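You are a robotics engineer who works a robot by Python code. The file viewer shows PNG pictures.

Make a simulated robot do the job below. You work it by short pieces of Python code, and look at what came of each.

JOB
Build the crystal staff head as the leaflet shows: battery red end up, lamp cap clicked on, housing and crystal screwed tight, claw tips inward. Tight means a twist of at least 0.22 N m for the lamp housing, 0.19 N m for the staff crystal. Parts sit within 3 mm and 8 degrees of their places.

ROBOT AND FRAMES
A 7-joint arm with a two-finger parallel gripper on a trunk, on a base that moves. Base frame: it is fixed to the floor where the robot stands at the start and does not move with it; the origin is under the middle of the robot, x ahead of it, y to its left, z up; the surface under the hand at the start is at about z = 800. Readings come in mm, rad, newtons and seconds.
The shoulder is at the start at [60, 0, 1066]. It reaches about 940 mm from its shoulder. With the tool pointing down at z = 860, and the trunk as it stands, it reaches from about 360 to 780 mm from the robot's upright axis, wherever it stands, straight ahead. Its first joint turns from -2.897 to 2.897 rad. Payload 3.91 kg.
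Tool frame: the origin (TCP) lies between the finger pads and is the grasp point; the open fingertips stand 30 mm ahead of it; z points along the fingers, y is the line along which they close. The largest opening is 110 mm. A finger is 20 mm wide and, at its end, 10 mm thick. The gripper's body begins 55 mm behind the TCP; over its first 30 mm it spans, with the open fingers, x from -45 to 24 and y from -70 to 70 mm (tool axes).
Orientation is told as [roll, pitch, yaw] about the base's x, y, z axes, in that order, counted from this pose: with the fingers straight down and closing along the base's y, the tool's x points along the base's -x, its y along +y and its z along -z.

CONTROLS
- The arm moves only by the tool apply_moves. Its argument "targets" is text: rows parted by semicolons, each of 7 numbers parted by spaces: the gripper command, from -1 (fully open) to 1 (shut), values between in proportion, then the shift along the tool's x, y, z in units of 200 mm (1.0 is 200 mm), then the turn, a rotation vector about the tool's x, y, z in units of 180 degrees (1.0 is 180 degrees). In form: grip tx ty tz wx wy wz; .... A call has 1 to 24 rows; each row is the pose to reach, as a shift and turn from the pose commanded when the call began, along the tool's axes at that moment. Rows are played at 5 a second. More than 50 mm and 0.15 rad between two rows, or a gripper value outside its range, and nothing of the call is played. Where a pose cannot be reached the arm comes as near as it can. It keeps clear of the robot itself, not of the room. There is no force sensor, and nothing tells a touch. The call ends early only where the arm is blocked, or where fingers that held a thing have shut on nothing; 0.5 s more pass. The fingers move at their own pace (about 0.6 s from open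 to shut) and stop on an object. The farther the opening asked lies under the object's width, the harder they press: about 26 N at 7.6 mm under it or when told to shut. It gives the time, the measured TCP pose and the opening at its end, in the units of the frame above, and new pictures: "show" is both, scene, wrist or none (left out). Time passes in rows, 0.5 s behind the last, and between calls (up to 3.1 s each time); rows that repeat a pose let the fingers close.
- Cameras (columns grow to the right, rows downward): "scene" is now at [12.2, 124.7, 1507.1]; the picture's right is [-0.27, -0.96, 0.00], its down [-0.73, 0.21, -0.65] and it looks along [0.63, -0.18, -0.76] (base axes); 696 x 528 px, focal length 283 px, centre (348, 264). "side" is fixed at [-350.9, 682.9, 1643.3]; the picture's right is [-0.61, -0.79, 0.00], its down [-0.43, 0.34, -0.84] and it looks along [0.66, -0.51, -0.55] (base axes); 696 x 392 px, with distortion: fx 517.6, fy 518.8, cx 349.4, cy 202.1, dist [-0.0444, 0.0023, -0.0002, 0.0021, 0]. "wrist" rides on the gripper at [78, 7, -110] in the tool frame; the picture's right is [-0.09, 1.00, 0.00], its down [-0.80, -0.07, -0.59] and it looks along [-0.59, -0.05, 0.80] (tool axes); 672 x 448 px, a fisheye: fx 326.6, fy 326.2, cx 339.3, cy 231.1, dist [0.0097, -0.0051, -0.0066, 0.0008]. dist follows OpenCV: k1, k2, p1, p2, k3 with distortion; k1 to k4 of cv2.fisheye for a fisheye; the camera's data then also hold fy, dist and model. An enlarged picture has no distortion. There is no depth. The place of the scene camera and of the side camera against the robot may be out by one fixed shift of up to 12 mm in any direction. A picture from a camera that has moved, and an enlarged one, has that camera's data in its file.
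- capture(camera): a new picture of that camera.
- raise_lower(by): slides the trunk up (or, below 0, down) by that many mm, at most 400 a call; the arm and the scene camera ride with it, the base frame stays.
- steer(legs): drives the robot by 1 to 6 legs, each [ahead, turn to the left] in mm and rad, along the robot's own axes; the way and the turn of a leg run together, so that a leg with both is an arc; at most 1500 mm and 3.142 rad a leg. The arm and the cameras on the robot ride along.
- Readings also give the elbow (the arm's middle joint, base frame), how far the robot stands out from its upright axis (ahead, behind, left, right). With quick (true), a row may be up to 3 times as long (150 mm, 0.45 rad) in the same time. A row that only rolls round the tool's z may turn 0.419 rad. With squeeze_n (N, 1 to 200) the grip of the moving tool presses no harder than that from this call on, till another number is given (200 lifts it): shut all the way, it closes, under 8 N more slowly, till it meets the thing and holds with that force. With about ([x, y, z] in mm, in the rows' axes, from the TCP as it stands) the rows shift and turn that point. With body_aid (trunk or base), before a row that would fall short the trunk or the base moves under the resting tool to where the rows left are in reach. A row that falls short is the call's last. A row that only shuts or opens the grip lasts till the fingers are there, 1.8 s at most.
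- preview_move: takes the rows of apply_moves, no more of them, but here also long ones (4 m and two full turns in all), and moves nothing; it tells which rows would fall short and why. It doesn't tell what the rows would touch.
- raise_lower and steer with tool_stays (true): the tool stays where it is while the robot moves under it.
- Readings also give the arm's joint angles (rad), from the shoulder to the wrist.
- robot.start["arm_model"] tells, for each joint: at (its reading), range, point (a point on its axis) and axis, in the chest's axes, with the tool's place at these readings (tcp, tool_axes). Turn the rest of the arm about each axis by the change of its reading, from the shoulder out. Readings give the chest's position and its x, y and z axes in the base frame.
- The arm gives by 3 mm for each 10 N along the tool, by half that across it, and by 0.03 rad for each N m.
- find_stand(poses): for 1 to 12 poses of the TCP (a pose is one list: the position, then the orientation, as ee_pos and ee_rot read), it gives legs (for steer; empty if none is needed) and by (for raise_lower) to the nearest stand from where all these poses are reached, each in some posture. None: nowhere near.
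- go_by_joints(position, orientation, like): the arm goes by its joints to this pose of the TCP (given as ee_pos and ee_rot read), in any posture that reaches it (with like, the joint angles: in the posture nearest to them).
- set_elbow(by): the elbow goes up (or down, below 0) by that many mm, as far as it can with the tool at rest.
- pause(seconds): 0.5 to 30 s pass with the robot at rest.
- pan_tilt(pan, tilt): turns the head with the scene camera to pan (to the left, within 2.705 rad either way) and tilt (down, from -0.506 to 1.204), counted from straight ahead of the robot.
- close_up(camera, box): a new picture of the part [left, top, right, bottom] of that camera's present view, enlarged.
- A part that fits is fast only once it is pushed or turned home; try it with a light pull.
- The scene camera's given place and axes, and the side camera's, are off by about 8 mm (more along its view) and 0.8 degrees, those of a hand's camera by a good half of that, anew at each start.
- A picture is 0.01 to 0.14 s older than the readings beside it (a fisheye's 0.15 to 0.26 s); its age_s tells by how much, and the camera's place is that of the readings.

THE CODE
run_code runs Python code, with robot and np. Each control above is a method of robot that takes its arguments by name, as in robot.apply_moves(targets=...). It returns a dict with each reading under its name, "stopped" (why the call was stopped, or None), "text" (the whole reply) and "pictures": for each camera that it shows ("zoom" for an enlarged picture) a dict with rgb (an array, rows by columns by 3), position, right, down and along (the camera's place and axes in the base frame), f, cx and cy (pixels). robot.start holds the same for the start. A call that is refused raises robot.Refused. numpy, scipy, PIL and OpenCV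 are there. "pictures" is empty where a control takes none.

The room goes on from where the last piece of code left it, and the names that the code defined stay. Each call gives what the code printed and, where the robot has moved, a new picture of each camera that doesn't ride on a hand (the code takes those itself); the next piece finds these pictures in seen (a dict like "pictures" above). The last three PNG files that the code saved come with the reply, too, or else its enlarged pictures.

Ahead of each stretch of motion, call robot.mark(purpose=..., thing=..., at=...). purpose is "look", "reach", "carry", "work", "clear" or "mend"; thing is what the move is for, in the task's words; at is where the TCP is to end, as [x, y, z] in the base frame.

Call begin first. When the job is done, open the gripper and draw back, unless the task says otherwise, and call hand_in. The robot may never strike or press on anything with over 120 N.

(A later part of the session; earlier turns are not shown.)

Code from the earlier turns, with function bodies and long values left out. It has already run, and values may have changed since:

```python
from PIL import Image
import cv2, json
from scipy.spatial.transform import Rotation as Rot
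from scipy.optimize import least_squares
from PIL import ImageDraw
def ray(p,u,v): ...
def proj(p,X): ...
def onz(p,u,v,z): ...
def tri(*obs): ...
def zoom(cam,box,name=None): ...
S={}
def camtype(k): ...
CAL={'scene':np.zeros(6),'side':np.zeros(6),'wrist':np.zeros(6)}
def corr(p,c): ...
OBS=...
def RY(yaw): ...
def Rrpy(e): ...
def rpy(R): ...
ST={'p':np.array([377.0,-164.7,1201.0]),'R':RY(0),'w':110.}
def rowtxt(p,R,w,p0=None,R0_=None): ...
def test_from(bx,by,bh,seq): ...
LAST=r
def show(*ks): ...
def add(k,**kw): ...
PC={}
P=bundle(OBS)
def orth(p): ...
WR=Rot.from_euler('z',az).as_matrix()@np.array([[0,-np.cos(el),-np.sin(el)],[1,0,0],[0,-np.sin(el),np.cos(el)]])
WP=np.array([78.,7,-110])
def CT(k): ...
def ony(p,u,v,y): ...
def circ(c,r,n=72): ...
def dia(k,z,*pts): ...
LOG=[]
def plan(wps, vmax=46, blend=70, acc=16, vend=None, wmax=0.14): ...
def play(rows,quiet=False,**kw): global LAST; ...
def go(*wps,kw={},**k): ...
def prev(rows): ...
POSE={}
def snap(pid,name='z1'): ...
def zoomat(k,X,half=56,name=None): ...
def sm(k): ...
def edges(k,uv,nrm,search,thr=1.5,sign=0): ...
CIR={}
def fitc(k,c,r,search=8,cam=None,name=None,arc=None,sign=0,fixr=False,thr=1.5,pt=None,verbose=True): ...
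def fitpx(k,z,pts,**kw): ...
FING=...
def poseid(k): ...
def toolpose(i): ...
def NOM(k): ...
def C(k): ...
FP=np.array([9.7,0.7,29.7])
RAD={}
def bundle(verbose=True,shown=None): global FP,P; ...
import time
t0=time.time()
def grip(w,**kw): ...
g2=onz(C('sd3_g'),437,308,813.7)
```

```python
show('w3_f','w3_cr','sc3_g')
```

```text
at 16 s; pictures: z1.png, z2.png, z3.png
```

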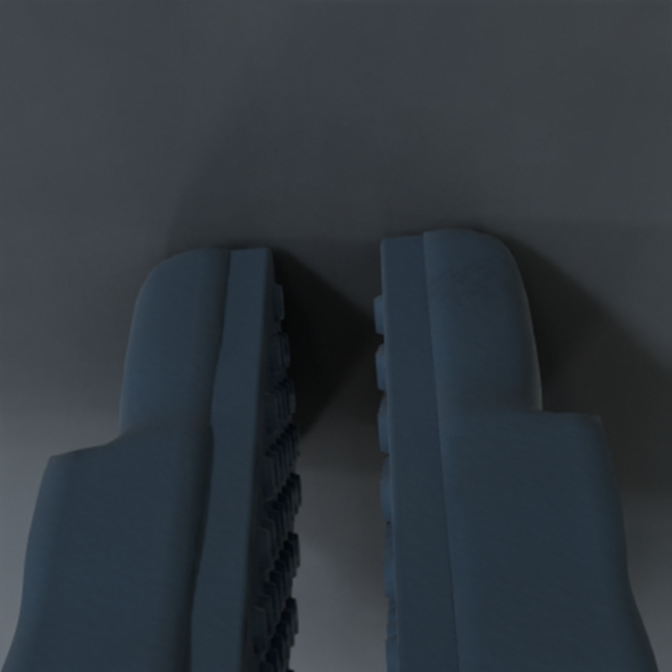

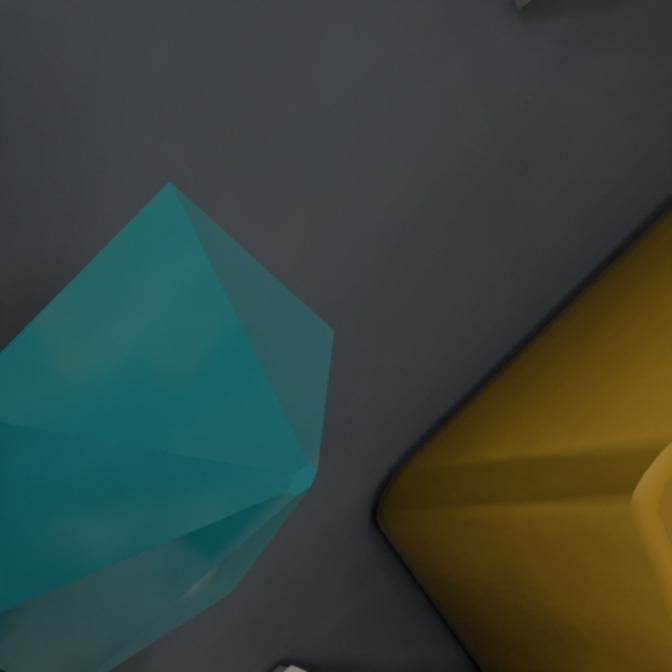

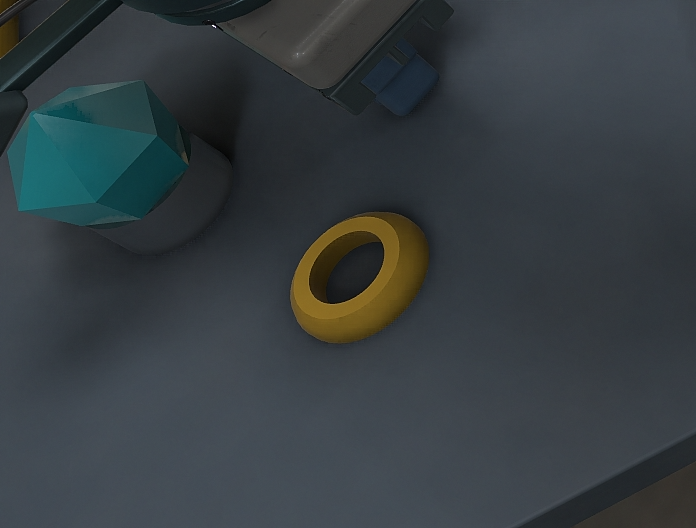

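```python
add('w3_leaf',leafBL=(340,579),crtip=(350.5,416))
fitpx('w3_gold',813.7,[(281,360),(524,432),(372,264),(440,530)],name='gold2',search=6)
fitc('sd3_g',g2,13.5,5,name='gold2');fitc('sc3_g',g2,13.5,6,name='gold2')
bundle(shown=['gold','gold2','crtip','leafBL','stud','hous'])
for dz in (12,13,14):
    fitc('w3_gold',P['gold2']-[0,0,dz],13.5,8,arc=[(130,270)],fixr=True)
print(toolpose('w3'),PC['w3'])
def overlay(k,curves,name,cam=None,gain=1.0):
    cam=C(k) if cam is None else cam
    im=Image.fromarray(np.clip(S[k]['rgb']*gain,0,255).astype(np.uint8));d=ImageDraw.Draw(im)
    cols=['red','lime','cyan','magenta','yellow','white']
    for i,c in enumerate(curves):
        uv=proj(cam,c)-0.5
        if len(uv)==1: u,v=uv[0];d.line([u-5,v,u+5,v],fill=cols[i%6]);d.line([u,v-5,u,v+5],fill=cols[i%6])
        else: d.line([tuple(q) for q in uv.round()],fill=cols[i%6])
    im.save(name+'.png')
g=P['gold2']
overlay('w3_gold',[circ(g-[0,0,13],23),circ(g-[0,0,9],24),circ(g-[0,0,5],22.5)],'z1',gain=1.6)
overlay('sd3_g',[circ(g-[0,0,13],23),circ(g-[0,0,9],24),circ(g-[0,0,5],22.5)],'z2',gain=1.6)
```

```text
w3_gold gold2 c [401.96 276.89 813.7 ] dia 27.44 n 180 mad 0.002 px [404.8 407.1]
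sd3_g gold2 c [402.08 276.75 813.7 ] dia 26.99 n 180 mad 0.001 px [437.3 309. ]
sc3_g gold2 c [401.51 276.76 813.7 ] dia 27.02 n 180 mad 0.001 px [346.9 266.9]
cost 48.486986166527316 142
scene [5.998 0.796 2.827] [-5.891  0.965  2.447]
side [ 0.525 -2.107 -5.163] [ 4.403 -3.458  3.04 ]
wrist [0.399 0.582 6.664] [4.26  7.543 1.397]
wrist sd [0.225 0.435 1.185] [1.942 1.265 1.096] finger [ 9.418  0.607 29.641] dia {'gold': np.float64(27.06), 'hous': np.float64(18.13), 'silver': np.float64(26.9), 'grip': np.float64(26.91), 'gold2': np.float64(27.18)}
sc1 [-0.07   0.088  0.391] [-0.077  0.113 -0.198]
w0 [0.118 0.141 0.32 ] [-0.556  0.106 -1.004]
w1 [ 0.073 -0.05  -0.468] [0.287 0.539 0.174]
w2 [-0.269  0.514 -0.251] [-1.123  0.633 -0.04 ]
w3 [ 0.14  -0.502  0.487] [ 1.652 -1.342  0.808]
stud [ 571.72 -339.3   948.58] [0.8 0.5 1.3] maxres 0.5
gold [478.8 270.3 811.7] [0.5 0.5 1.2] maxres 0.2
hous [547.15 214.76 841.75] [0.5 0.5 1.2] maxres 0.2
crtip [456.87 354.42 890.63] [0.6 0.6 1.2] maxres 2.2
leafBL [557.09 401.1  802.37] [0.7 0.6 1.3] maxres 1.0
gold2 [402.51 276.87 811.81] [0.5 0.5 1.1] maxres 0.9
w3_gold None c [402.72 277.35 799.81] dia 27.0 n 65 mad 0.001 px [444.1 391.4]
w3_gold None c [402.44 276.92 798.81] dia 27.0 n 65 mad 0.034 px [443.2 391.5]
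w3_gold None c [402.17 276.49 797.81] dia 27.0 n 65 mad 0.036 px [442.4 391.7]
(array([479.167, 267.824, 831.401]), array([[-0.733,  0.68 , -0.002],
       [ 0.68 ,  0.733, -0.002],
       [ 0.001, -0.003, -1.   ]])) [ 0.14  -0.502  0.487  0.002 -0.001  0.001]
at 16 s; pictures: z1.png, z2.png
```

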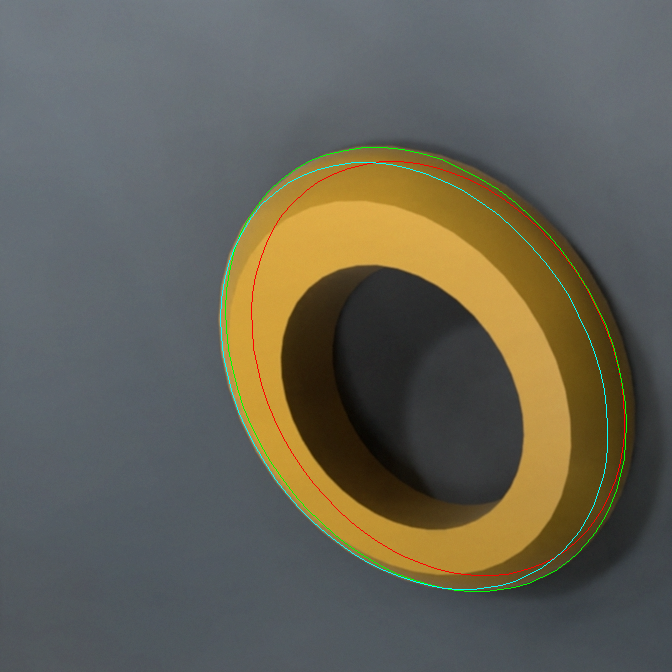

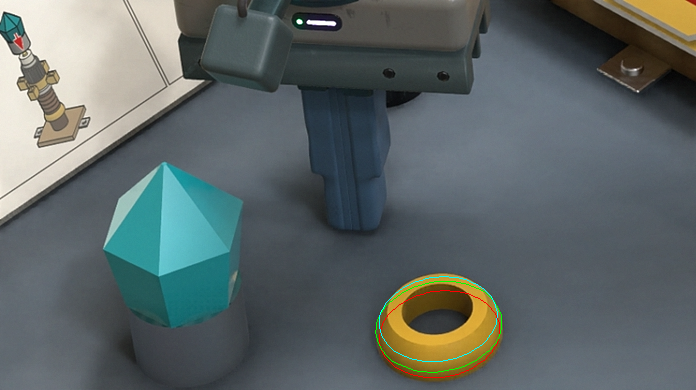

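```python
robot.mark(purpose='mend',thing='gold ring',at=[402.5,277,829])
rows=plan([((472,270,870),-0.6,30),((402.5,277,870),0.2,66),((402.5,277,835),0.2,66)],blend=25,vend=8);prev(rows)
play(rows)
snap('w4')
zoomat('w4_gold',P['gold2'],70,'z2');zoomat('w4_cr',P['crtip'],56);zoomat('w4_hous',P['hous'],56,'z3');zoomat('sd4_g',P['gold2'],58)
```

```text
11 every row is in reach
rows 11 cmd [402.5 277.  835. ] 0.2 d [-0.1  0.5  0.2] rot [0.0, 0.001, 0.197] w 65.0 q [-0.67, 0.892, 0.545, 1.696, -0.639, 0.738, 1.34] trunk [-511.0, 99.0] t 18.7
w4 cam-derived d [ 0.1 -0.2 -0.2] [0.001 0.002 0.198]
at 19 s; pictures: scene, side, z1.png, z2.png, z3.png
```

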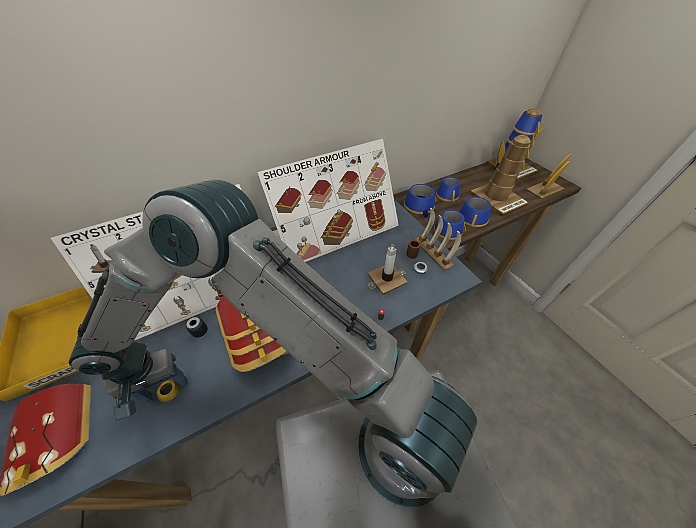

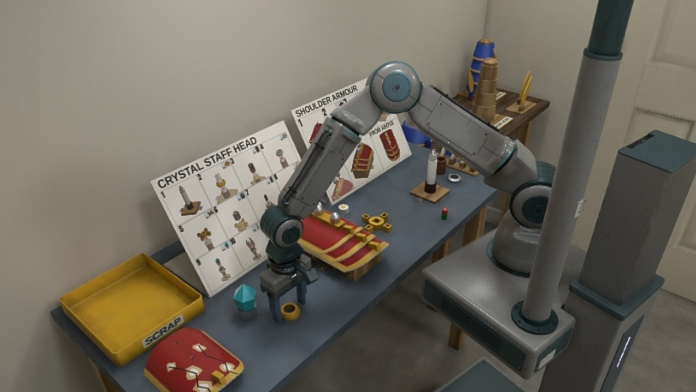

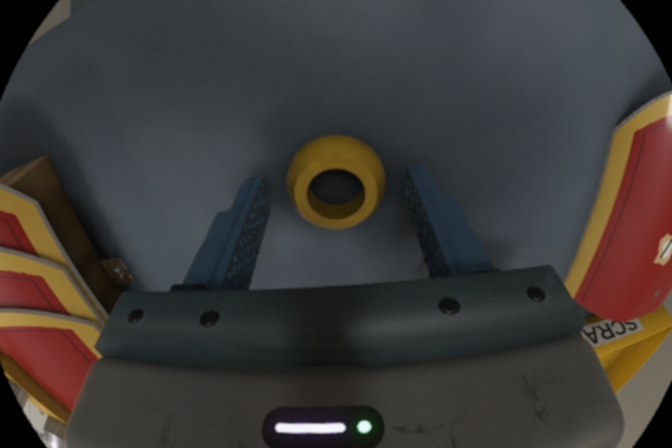

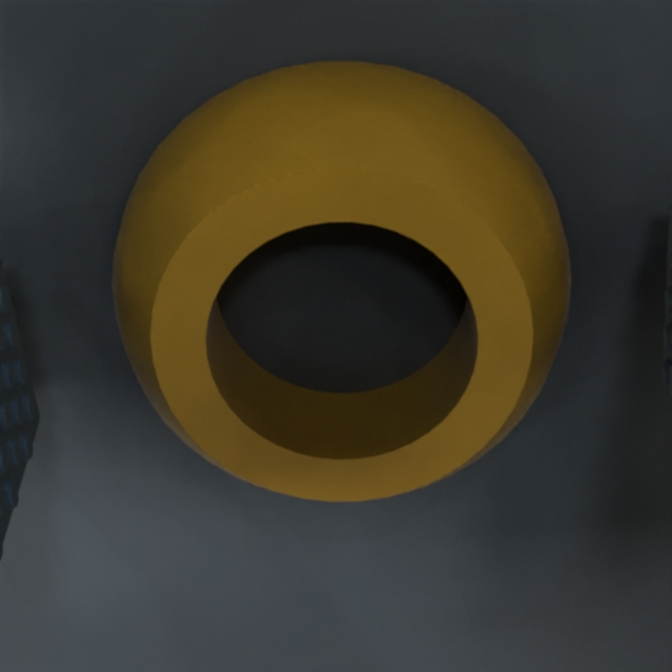

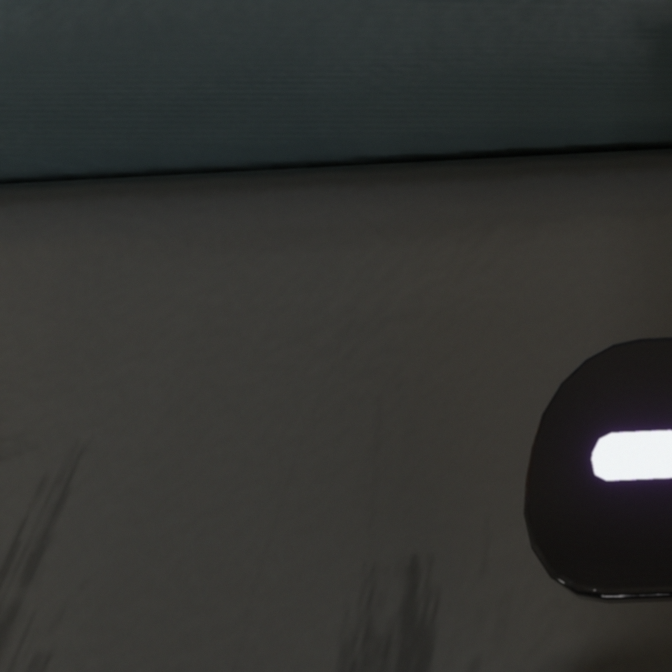

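```python
fitpx('w4_gold',811.8,[(206,341),(478,341),(342,222),(342,459)],name='gold2',search=6)
bundle(shown=['gold','gold2','crtip','leafBL','stud','hous'])
def intool(k,c_tool,dia,**kw):
    # circle square to the tool's z, of known size: its place in the tool frame
    cam=CT(k);c,r=fitc(k,c_tool,dia/2,cam=cam,verbose=False,**kw)
    return cam['position']+(c-cam['position'])*(dia/2)/r
print(intool('w4_gold',[0,0,23],27.05),intool('w4_gold',[0,0,23],38.0,arc=[(160,380)]))
g=P['gold2']
for dz in (12,13,14): fitc('w4_gold',g-[0,0,dz],13.5,8,arc=[(-160,-20)],fixr=True)
overlay('w4_gold',[circ(g-[0,0,13],23.5),circ(g-[0,0,10],24),circ(g-[0,0,5],22.5)],'z1',gain=1.6)
zoomat('sc4_g',g,58,'z3');Image.fromarray(S['sd4_g']['rgb']).save('z2.png')
```

```text
w4_gold gold2 c [402.52 277.33 811.8 ] dia 26.8 n 180 mad 0.001 px [342.1 347.3]
cost 52.70393316111295 145
scene [5.832 1.347 1.884] [-4.864  1.092  2.4  ]
side [ 0.194 -0.429 -6.023] [ 5.823 -3.305  3.408]
wrist [0.419 0.531 5.877] [3.295 7.498 1.365]
wrist sd [0.225 0.424 0.992] [1.892 1.262 1.033] finger [ 9.468  0.83  29.644] dia {'gold': np.float64(27.08), 'hous': np.float64(18.15), 'silver': np.float64(26.91), 'grip': np.float64(26.92), 'gold2': np.float64(27.12)}
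w0 [0.153 0.069 0.381] [-0.479  0.065 -1.109]
w1 [ 0.033 -0.053 -0.463] [0.303 0.439 0.146]
w2 [-0.12   0.383 -0.016] [-1.011  0.755  0.016]
w3 [ 0.351 -0.699  0.958] [ 1.545 -1.023  0.878]
w4 [-0.112  0.137 -0.899] [-0.03  -0.054 -0.006]
stud [ 571.65 -339.36  949.17] [0.8 0.5 1.2] maxres 0.5
gold [478.79 270.6  811.93] [0.5 0.4 1. ] maxres 0.2
hous [547.17 215.03 842.07] [0.5 0.4 1. ] maxres 0.2
crtip [456.81 354.84 890.75] [0.5 0.4 1. ] maxres 2.1
leafBL [557.11 401.46 802.62] [0.6 0.5 1.1] maxres 1.0
gold2 [402.53 277.22 811.89] [0.5 0.3 1. ] maxres 1.0
[-0.381  0.169 23.655] [-0.439  0.159 23.683]
w4_gold None c [401.81 277.12 799.89] dia 27.0 n 68 mad 0.0 px [341.9 284.5]
w4_gold None c [402.44 277.19 798.89] dia 27.0 n 68 mad 0.0 px [341.9 285.4]
w4_gold None c [403.07 277.26 797.89] dia 27.0 n 68 mad 0.028 px [341.9 286.4]
at 19 s; pictures: z1.png, z3.png, z2.png
```

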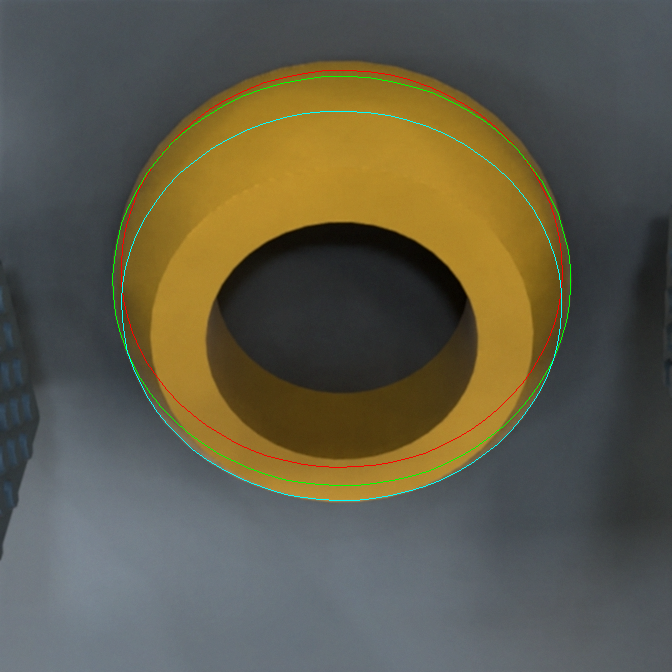

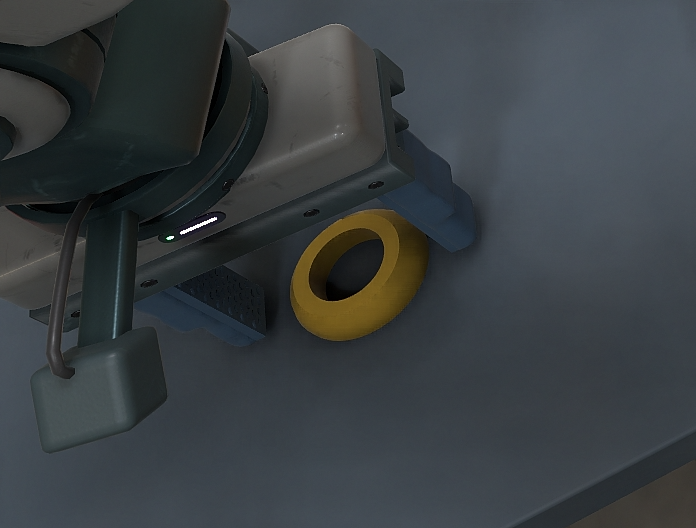

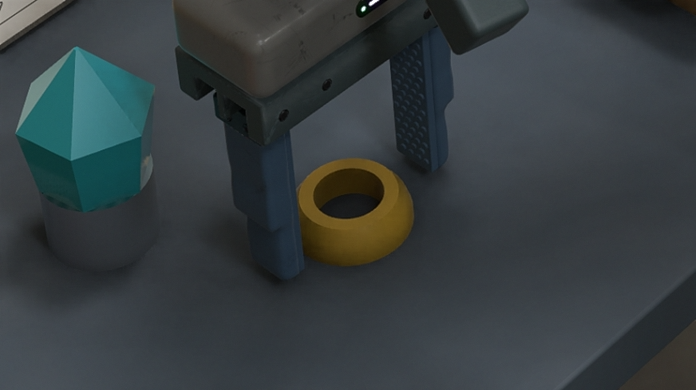

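```python
robot.mark(purpose='mend',thing='gold ring',at=[402.7,277.1,828])
play([np.r_[402.7,277.1,831,0.2,58],np.r_[402.7,277.1,828,0.2,53],np.r_[402.7,277.1,828,0.2,44]])
snap('w5',None)
S['w5_g']=zoom('wrist',[266,125,406,265],'z1');zoomat('sd5_g',P['gold2'],58,'z2')
print(intool('w5_g',[0,0,17],27.05,search=14))
```

```text
rows 3 cmd [402.7 277.1 828. ] 0.2 d [1.6 0.2 2. ] rot [-0.001, 0.0, 0.197] w 47.4 q [-0.679, 0.902, 0.536, 1.691, -0.644, 0.731, 1.344] trunk [-511.0, 99.0] t 20.0
w5 cam-derived d [ 0.7 -0.3  2.9] [-0.001  0.     0.199]
[ 0.31   0.071 16.258]
at 20 s; pictures: scene, side, z1.png, z2.png
```

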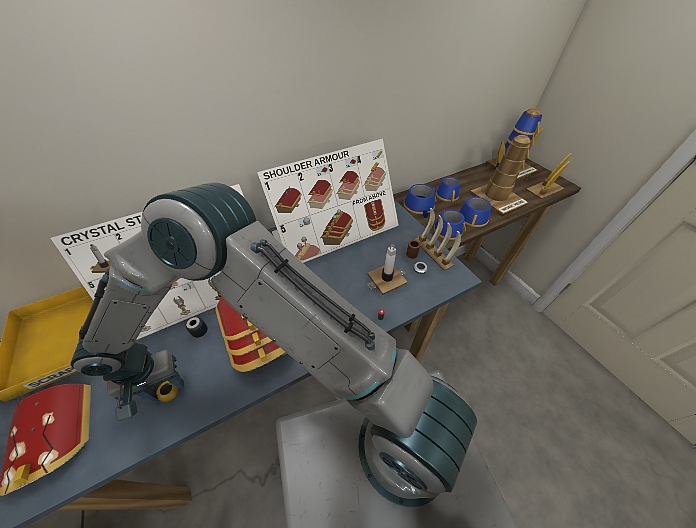

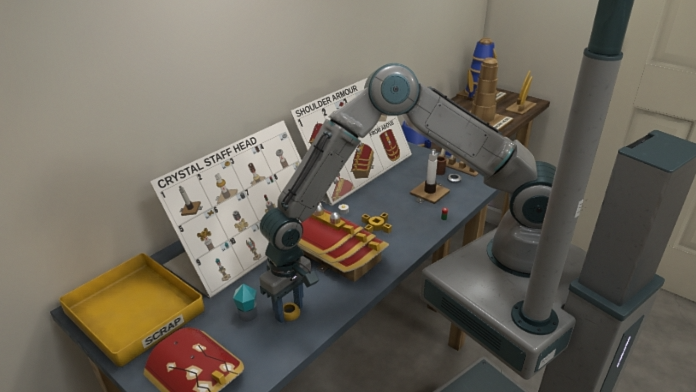

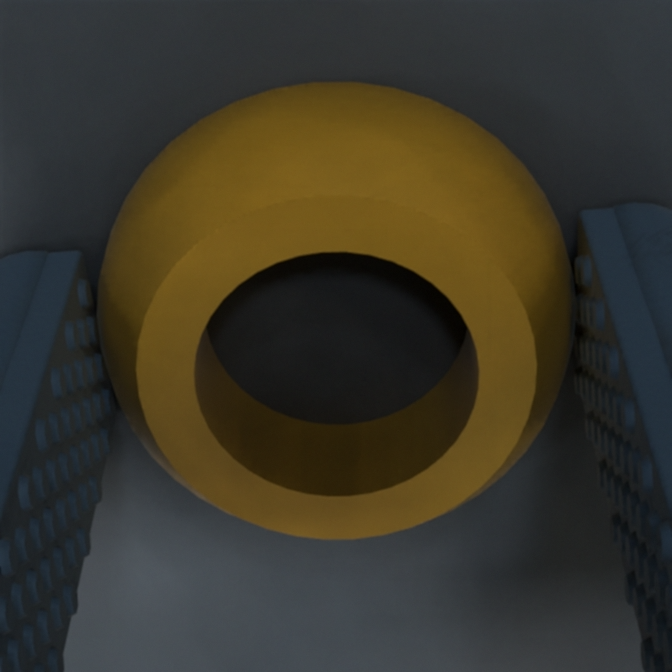

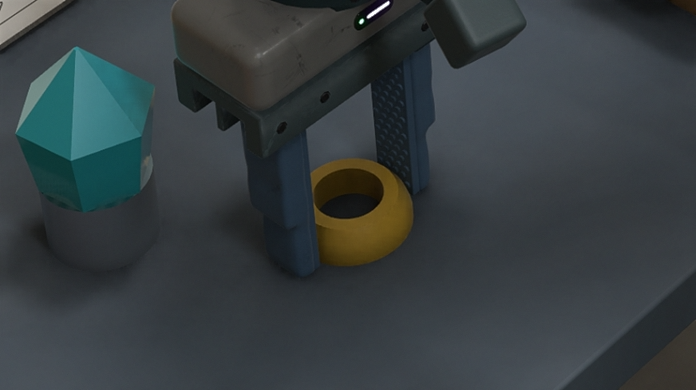

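```python
AM=robot.start['arm_model']
CH=np.array([77.3,-193.3,1066.2]);RCH=Rot.from_euler('z',0.0017).as_matrix()
def fk(q):
    p=np.array(AM['tcp'],float);R=np.array(AM['tool_axes']).T
    for i in range(6,-1,-1):
        ax=np.array(AM['axis'][i]);Ri=Rot.from_rotvec(ax/np.linalg.norm(ax)*(q[i]-AM['at'][i])).as_matrix();o=np.array(AM['point'][i])
        p=o+Ri@(p-o);R=Ri@R
    return CH+RCH@p,RCH@R
for c,y,r in LOG:
    p,R=fk(r['joint angles']);print(c,'fk d',(p-c).round(1),rpy(R).round(4),'ee d',(np.array(r['ee_pos'])-c).round(1),r['ee_rot'],r['chest position'])
fitc('sd4_g',P['gold2'],13.5,6);fitc('sd5_g',P['gold2'],13.5,6)
print(S['w5']['age_s'],S['sd5_g']['age_s'])
def shift(a,b,box):
    x0,y0,x1,y1=box;A=cv2.cvtColor(S[a]['rgb'],cv2.COLOR_RGB2GRAY).astype(np.float32);B=cv2.cvtColor(S[b]['rgb'],cv2.COLOR_RGB2GRAY).astype(np.float32)
    m=cv2.matchTemplate(B,A[y0:y1,x0:x1],cv2.TM_CCOEFF_NORMED);j,i=np.unravel_index(m.argmax(),m.shape)
    pk=lambda a,b,c:0.5*(a-c)/(a-2*b+c)
    return np.array([i+pk(*m[j,i-1:i+2])-x0,j+pk(*m[j-1:j+2,i])-y0]),m.max()
print(shift('sd4_g','sd5_g',(240,60,340,125)))
print(proj(C('sd4_g'),[[380,310,895],[380,310,894]]))
```

```text
[477.7 266.6 940. ] fk d [-1.9  0.5  0.3] [-0.     0.002 -0.749] ee d [-1.1  0.2 -0.6] [-0.001, 0.003, -0.75] [77.4, -193.2, 1066.4]
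[478.8 270.  831.8] fk d [-0.5 -1.7  0.1] [-0.002  0.002 -0.75 ] ee d [ 0.5 -2.3 -0.5] [-0.001, 0.003, -0.75] [77.3, -193.4, 1066.5]
[478.8 270.  831.8] fk d [-1.2 -2.  -1.2] [-0.004  0.002 -0.748] ee d [ 0.9 -2.5 -0.8] [-0.003, 0.001, -0.749] [77.4, -193.2, 1066.5]
[402.5 277.  835. ] fk d [ 0.2 -0.5  1.5] [0.002 0.002 0.198] ee d [-0.1  0.5  0.2] [0.0, 0.001, 0.197] [77.6, -192.6, 1064.6]
[402.7 277.1 828. ] fk d [-0.1  0.7  3.2] [ 0.001 -0.001  0.199] ee d [1.6 0.2 2. ] [-0.001, 0.0, 0.197] [77.4, -192.9, 1064.6]
sd4_g None c [402.77 277.28 811.89] dia 27.0 n 180 mad 0.001 px [348.8 193.4]
sd5_g None c [402.82 277.42 811.89] dia 26.97 n 180 mad 0.002 px [348.4 193.5]
0.193 0.076
(array([ 0.189, 11.07 ]), np.float32(0.9047669))
[[288.925 100.333]
 [289.145 102.418]]
at 20 s; pictures: none, as the robot has not moved
```

```python
robot.mark(purpose='carry',thing='gold ring',at=[571.6,-339.4,975])
play([np.r_[402.7,277.1,833,0.2,44],np.r_[402.7,277.1,841,0.2,44],np.r_[402.7,277.1,848,0.2,44],np.r_[402.7,277.1,851,0.2,44]])
snap('w6',None)
S['w6_g']=zoom('wrist',[266,125,406,265],'z1');zoomat('sd6_g',P['gold2'],58,'z2')
print(intool('w6_g',[0,0,17],27.05,search=14))
```

```text
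rows 4 cmd [402.7 277.1 851. ] 0.2 d [-0.6  1.5 -0.4] rot [-0.001, 0.001, 0.197] w 47.3 q [-0.665, 0.867, 0.555, 1.693, -0.618, 0.764, 1.326] trunk [-511.0, 99.0] t 21.1
w6 cam-derived d [ 0.7  0.6 -0.7] [0.001 0.001 0.198]
[ 0.351  0.062 16.198]
at 21 s; pictures: scene, side, z1.png, z2.png
```

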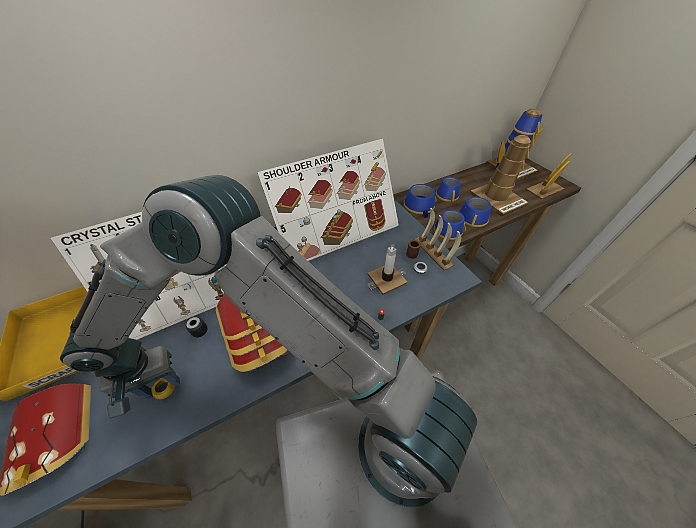

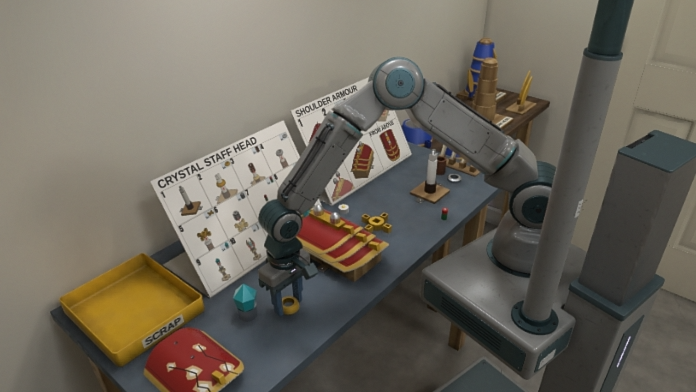

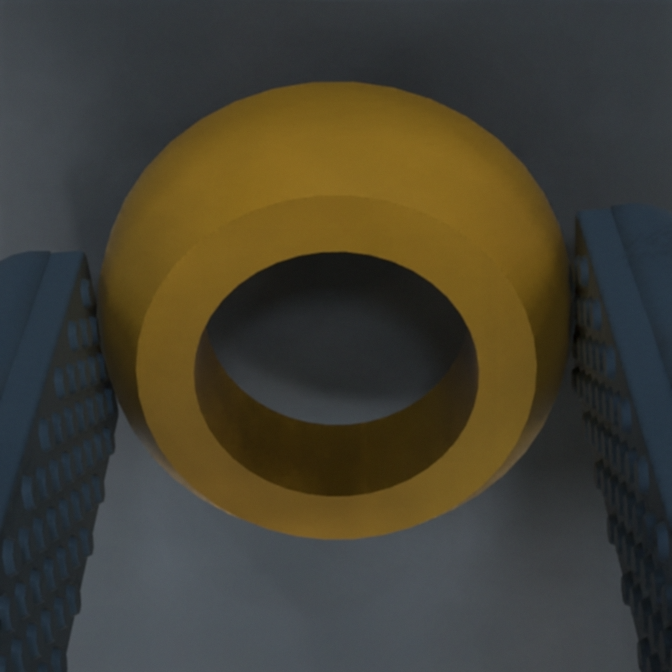

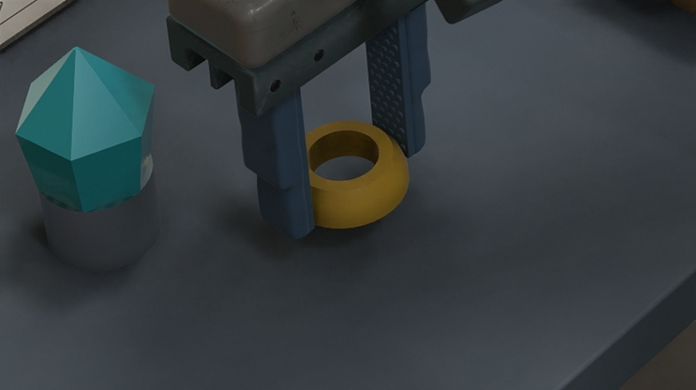

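```python
fitc('w5_g',P['gold2'],13.5,14,name='gold2')
PSIG={'w2':3.0,'w4':2.5}
import inspect
def bundle(verbose=True,shown=None):
    global P,FP
    names=[n for n in OBS if len({poseid(o[0]) for o in OBS[n]})>1];X0=np.array([tri(*[(C(k),u,v) for k,u,v in OBS[n]])[0] for n in names])
    ids=sorted({poseid(k) for n in names for k,u,v in OBS[n]}-{'sd'},key=lambda s:(s[0],len(s),s));ni=len(ids)
    sg=np.array([PSIG.get(i,0.45) for i in ids])[:,None]
    byk={}
    for i,n in enumerate(names):
        for k,u,v in OBS[n]: byk.setdefault(k,[]).append((i,u,v,0.4 if (n in CIR and k in CIR[n]) else 0.9))
    byk={k:np.array(v) for k,v in byk.items()};nom={k:NOM(k) for k in byk}
    cn=[n for n in CIR if n in names]
    r0=[np.mean([a*np.linalg.norm(X0[names.index(n)]-C(k)['position']) for k,(a,_) in CIR[n].items()]) for n in cn]
    fn={k:dict(S[k],position=WP,right=WR[:,0],down=WR[:,1],along=WR[:,2]) for k in {f[0] for f in FING}}
    o1=21+6*ni;o2=o1+3*len(names)
    def f(x):
        cal={'scene':x[:6],'side':x[6:12],'wrist':x[12:18]};fp=x[18:21];pc=x[21:o1].reshape(-1,6);X=x[o1:o2].reshape(-1,3);r=[]
        pcd=dict(zip(ids,pc));cc={};cams={}
        for k,a in byk.items():
            i=poseid(k)
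            if i not in cc: cc[i]=corr(corr(nom[k],pcd.get(i,np.zeros(6))),cal[camtype(k)])
            c=dict(nom[k]);c.update({g:cc[i][g] for g in('position','right','down','along')});cams[k]=c
            r.append(((proj(c,X[a[:,0].astype(int)])-a[:,1:3])/a[:,3:]).ravel())
        for n,rad in zip(cn,x[o2:]):
            r.append([(rad/np.linalg.norm(X[names.index(n)]-cams[k]['position'])-a)*S[k]['f']/0.3 for k,(a,_) in CIR[n].items()])
        fc={k:corr(v,cal['wrist']) for k,v in fn.items()}
        for k,u,v,sx,sy,w in FING: r.append((proj(fc[k],[sx*fp[0],sy*(w/2+fp[1]),fp[2]])[0]-[u,v])/2.5)
        r+=[x[:3]/9,x[3:6]/0.01,x[6:9]/9,x[9:12]/0.01,x[12:15]/4,x[15:18]/0.006,(fp-[9.7,0.7,29.7])/[.5,.7,.5],(pc[:,:3]/sg).ravel(),(pc[:,3:]/(0.0018*sg)).ravel()]
        r.append([(X[names.index(n)][2]-z)/s_ for n,z,s_ in ZPRI])
        return np.concatenate(r)
    x0=np.concatenate([CAL['scene'],CAL['side'],CAL['wrist'],FP]+[PC.get(i,np.zeros(6)) for i in ids]+[X0.ravel(),r0])
    s=least_squares(f,x0,loss='soft_l1',f_scale=2.5,x_scale='jac',max_nfev=15)
    x=s.x;CAL.update({'scene':x[:6],'side':x[6:12],'wrist':x[12:18]});FP=x[18:21];PC.update(dict(zip(ids,x[21:o1].reshape(-1,6))))
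    P=dict(zip(names,x[o1:o2].reshape(-1,3)));RAD.update(dict(zip(cn,x[o2:])))
    sd=np.sqrt(np.diag(np.linalg.inv(s.jac.T@s.jac)))
    if verbose:
        print('cost',s.cost,len(s.fun)-len(x))
        for k in CAL: print(k,CAL[k][:3],CAL[k][3:]*1000)
        print('wrist sd',sd[12:15],sd[15:18]*1000,'finger',FP,'dia',{n:float(round(2*v,2)) for n,v in RAD.items()})
        for i in ids[-5:]: print(i,PC[i][:3],PC[i][3:]*1000)
        for j,n in enumerate(names):
            if shown is None or n in shown: print(n,P[n].round(2),sd[o1+3*j:o1+3+3*j].round(1),'maxres',max(np.abs(proj(C(k),P[n])[0]-[u,v]).max() for k,u,v in OBS[n]).round(1))
ZPRI=[('gold2',813.5,0.6)]
bundle()
def sq(c,a,ang,b=None):
    b=a if b is None else b
    R=Rot.from_euler('z',ang).as_matrix();return np.array(c)+np.array([[a,b,0],[a,-b,0],[-a,-b,0],[-a,b,0],[a,b,0]])/2@R.T
s=P['stud'];d=P['boltN']-P['boltF'];ang=np.arctan2(-d[0],d[1]);print(ang,(P['boltN']+P['boltF'])/2)
M=[circ(s,5.3),sq(s-[0,0,13],17,ang),circ(s-[0,0,31],12.5),circ(s-[0,0,112],17.5),circ(s-[0,0,112],12.5)]
for i,k in enumerate(['sd_stand','sc1_stand','w1_stand']): overlay(k,M,'z%d'%(i+1))
```

```text
w5_g gold2 c [404.92 277.19 811.89] dia 27.55 n 180 mad 0.001 px [336.7 381.1]
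cost 42.91277046207448 149
scene [5.835 1.221 1.984] [-4.745  0.977  3.042]
side [ 0.09  -0.736 -4.951] [ 5.887 -3.257  4.341]
wrist [0.399 0.51  5.963] [3.443 7.592 1.804]
wrist sd [0.239 0.396 0.727] [2.009 1.376 1.117] finger [ 9.466  0.82  29.705] dia {'gold': 27.03, 'hous': 18.13, 'silver': 26.9, 'grip': 26.91, 'gold2': 27.15}
w1 [ 0.072  0.027 -0.527] [0.178 0.612 0.318]
w2 [-0.579  0.415 -0.365] [-3.081  2.577  1.182]
w3 [ 0.381 -0.103  0.456] [ 1.016 -0.897  0.635]
w4 [-0.186  0.637 -1.877] [-1.766 -0.348 -0.046]
w5 [ 0.154 -1.307  0.03 ] [0.324 0.065 0.005]
stud [ 571.64 -339.21  949.35] [0.8 0.5 1.1] maxres 0.4
boltN [ 559.29 -283.73  803.96] [0.9 0.5 1.1] maxres 1.0
bat [ 447.97 -272.64  832.86] [0.8 0.4 1. ] maxres 0.7
hub [539.4  -95.56 818.41] [0.7 0.4 0.9] maxres 0.9
hubA [575.27 -87.04 818.09] [0.7 0.5 0.9] maxres 1.0
hubB [ 548.02 -131.69  818.4 ] [0.7 0.5 0.9] maxres 0.6
hubC [ 503.15 -104.32  818.63] [0.7 0.4 0.9] maxres 1.2
hubD [530.16 -59.81 818.65] [0.7 0.4 0.9] maxres 0.6
led [657.17 -70.05 814.45] [0.8 0.5 1. ] maxres 0.9
gold [478.99 270.52 812.69] [0.5 0.4 0.7] maxres 0.2
hous [547.26 214.93 842.81] [0.5 0.4 0.7] maxres 0.2
crtip [456.82 354.55 891.63] [0.6 0.5 0.7] maxres 1.6
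leafBL [557.28 401.21 803.52] [0.7 0.6 0.9] maxres 0.9
leaf2BL [698.12 -57.72 804.06] [1.  0.6 1.2] maxres 0.5
grip [ 645.37 -458.17  848.21] [1.2 0.7 1.4] maxres 0.2
silver [ 579.19 -456.79  812.28] [1.1 0.7 1.3] maxres 0.2
boltF [ 583.56 -394.78  804.44] [1.1 0.6 1.3] maxres 0.7
tip0 [ 692.77 -517.87  943.13] [1.6 1.1 1.8] maxres 1.1
tip1 [ 654.15 -527.28  942.4 ] [1.5 1.1 1.8] maxres 0.4
tip2 [ 614.8  -535.66  942.68] [1.8 1.6 1.9] maxres 0.0
tip3 [ 576.44 -545.03  942.01] [1.8 1.7 1.9] maxres 0.3
gold2 [402.78 277.13 812.73] [0.5 0.4 0.6] maxres 1.1
0.21521641156815918 [ 571.426 -339.255  804.199]
at 21 s; pictures: z1.png, z2.png, z3.png
```

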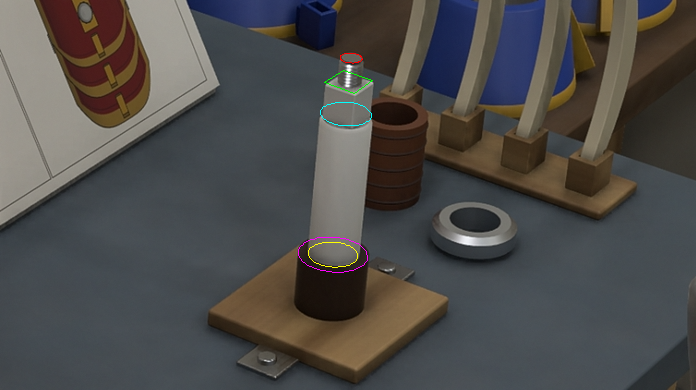

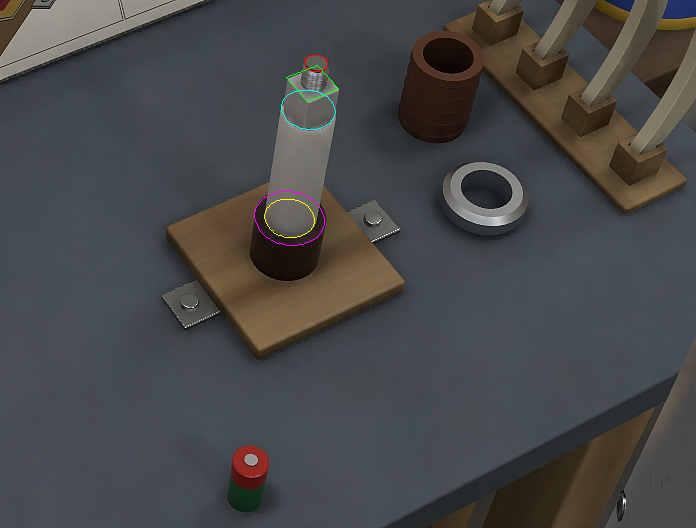

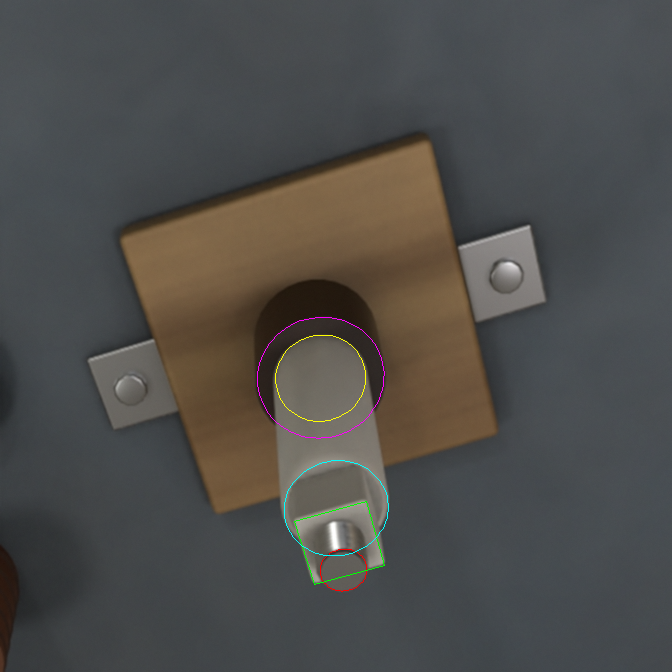

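```python
def settle(t=0.5):
    global LAST
    LAST=robot.pause(seconds=t);r=LAST;LOG.append((ST['p'].copy(),ST['yaw'],r))
    print('settled d',(np.array(r['ee_pos'])-ST['p']).round(1),'rot',r['ee_rot'],'w',r['gripper_width'],'q',r['joint angles'],'t',r['time_s'])
AX=np.array([571.5,-339.2])
robot.mark(purpose='carry',thing='gold ring',at=[571.5,-339.2,899])
rows=plan([((410,265,1015),0.2,44),((*AX,1035),0.215,44),((*AX,969),0.215,44)],blend=90,vend=9,vmax=48);prev(rows);print(rows[:,:3].round(0).tolist())
```

```text
21 every row is in reach
[[403.0, 276.0, 866.0], [405.0, 274.0, 896.0], [407.0, 270.0, 941.0], [412.0, 255.0, 983.0], [422.0, 220.0, 1010.0], [433.0, 178.0, 1018.0], [445.0, 134.0, 1019.0], [457.0, 90.0, 1021.0], [469.0, 46.0, 1022.0], [480.0, 2.0, 1024.0], [492.0, -42.0, 1025.0], [504.0, -85.0, 1027.0], [515.0, -129.0, 1028.0], [527.0, -173.0, 1030.0], [539.0, -217.0, 1031.0], [551.0, -261.0, 1032.0], [561.0, -302.0, 1030.0], [570.0, -332.0, 1018.0], [572.0, -339.0, 995.0], [572.0, -339.0, 978.0], [572.0, -339.0, 969.0]]
at 21 s; pictures: scene, side
```

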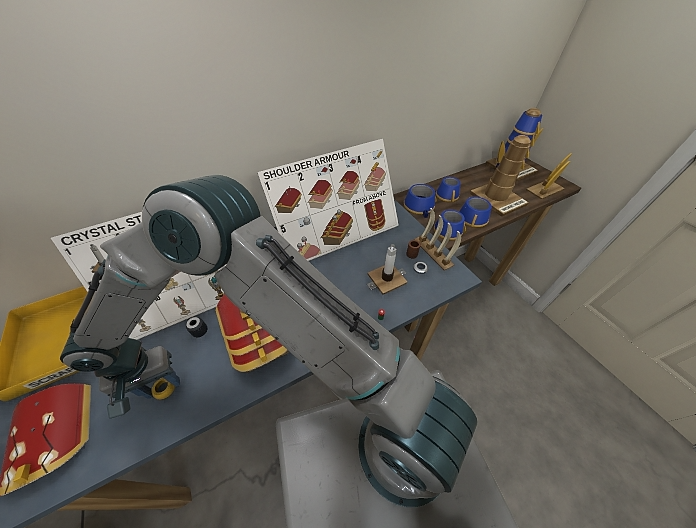

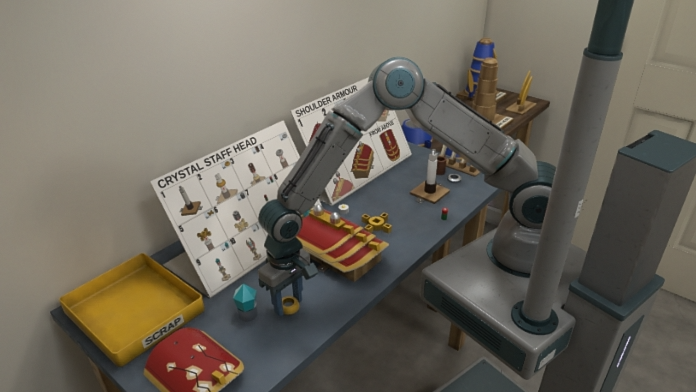

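```python
rows=plan([((410,265,1015),0.2,44),((*AX,1035),0.215,44)],blend=90,vend=10,vmax=48)
play(rows);settle()
snap('w7')
zoomat('w7_s',P['stud'],60,'z2');zoomat('w7_b',[571,-339,805],95,'z3');zoomat('w7_si',P['silver'],56);zoomat('w7_gr',P['grip'],56);zoomat('w7_bat',P['bat'],56)
S['w7_g']=zoom('wrist',[266,125,406,265])
print(intool('w7_g',[0,0,17],27.05,search=14))
```

```text
rows 19 cmd [ 571.5 -339.2 1035. ] 0.215 d [-0.6 -0.7 -0.1] rot [0.002, 0.002, 0.216] w 47.3 q [0.791, 0.358, 0.565, 1.888, -0.23, 0.963, -0.335] trunk [-511.0, 99.0] t 25.2
settled d [-0.7 -0.2 -0.2] rot [0.002, 0.002, 0.216] w 47.3 q [0.791, 0.358, 0.565, 1.89, -0.232, 0.962, -0.333] t 25.7
w7 cam-derived d [-2.2  0.8 -1.4] [0.003 0.004 0.217]
[ 0.478  0.075 16.062]
at 26 s; pictures: scene, side, z1.png, z2.png, z3.png
```

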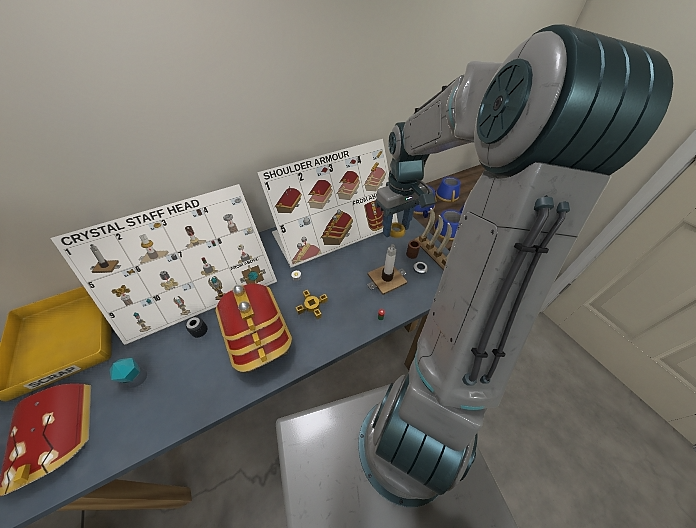

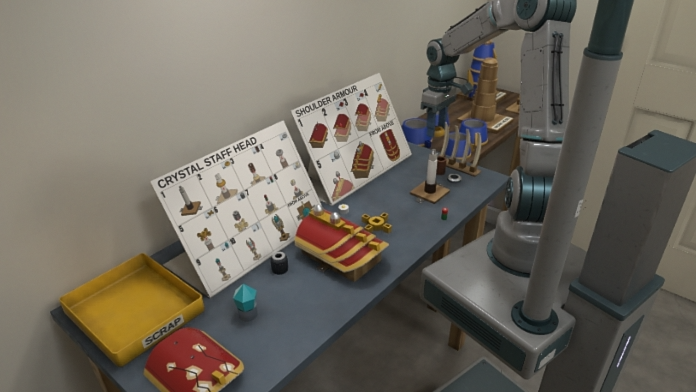

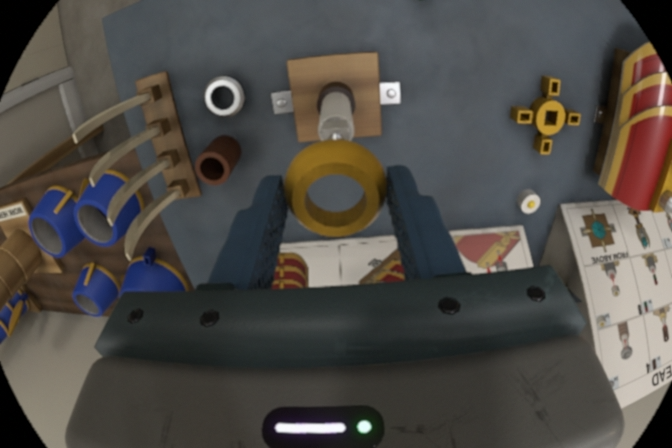

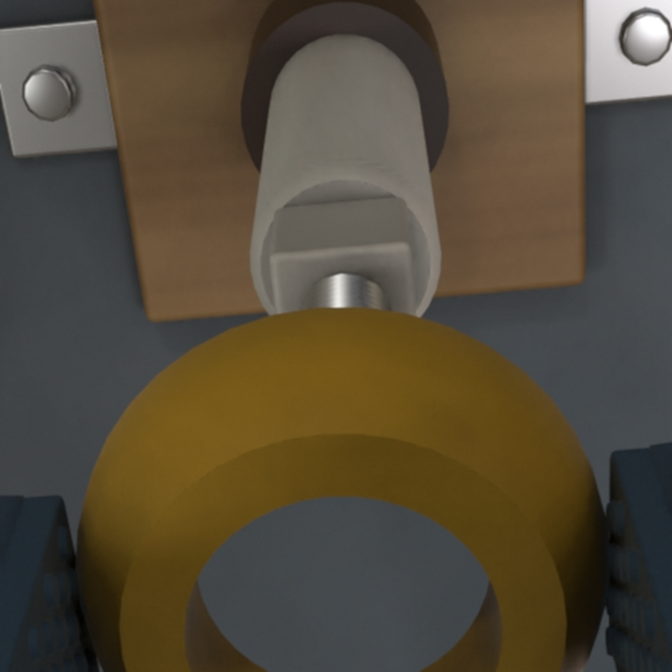

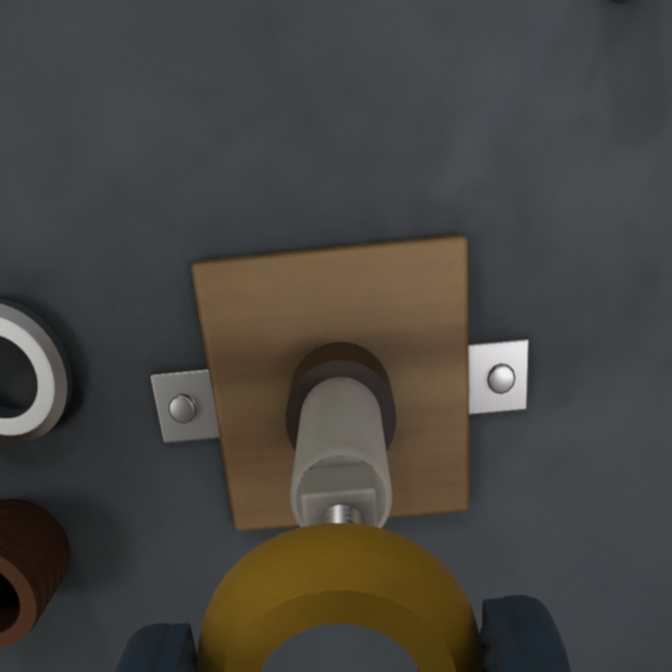

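```python
add('w7_s',boltF=(47,94),boltN=(647,37.5))
fitc('w7_si',P['silver'],13.45,12,name='silver');fitc('w7_gr',P['grip'],13.45,12,name='grip')
zoomat('w7_c1',[590,-545,900],62,'z1');zoomat('w7_c2',[670,-525,900],62,'z2');zoomat('w7_hub',[590,-85,818],75,'z3')
```

```text
w7_si silver c [ 579.42 -455.65  812.28] dia 26.94 n 180 mad 0.001 px [389.5 388.1]
w7_gr grip c [ 645.79 -457.02  848.21] dia 27.05 n 180 mad 0.001 px [381.1 368.2]
at 26 s; pictures: z1.png, z2.png, z3.png
```

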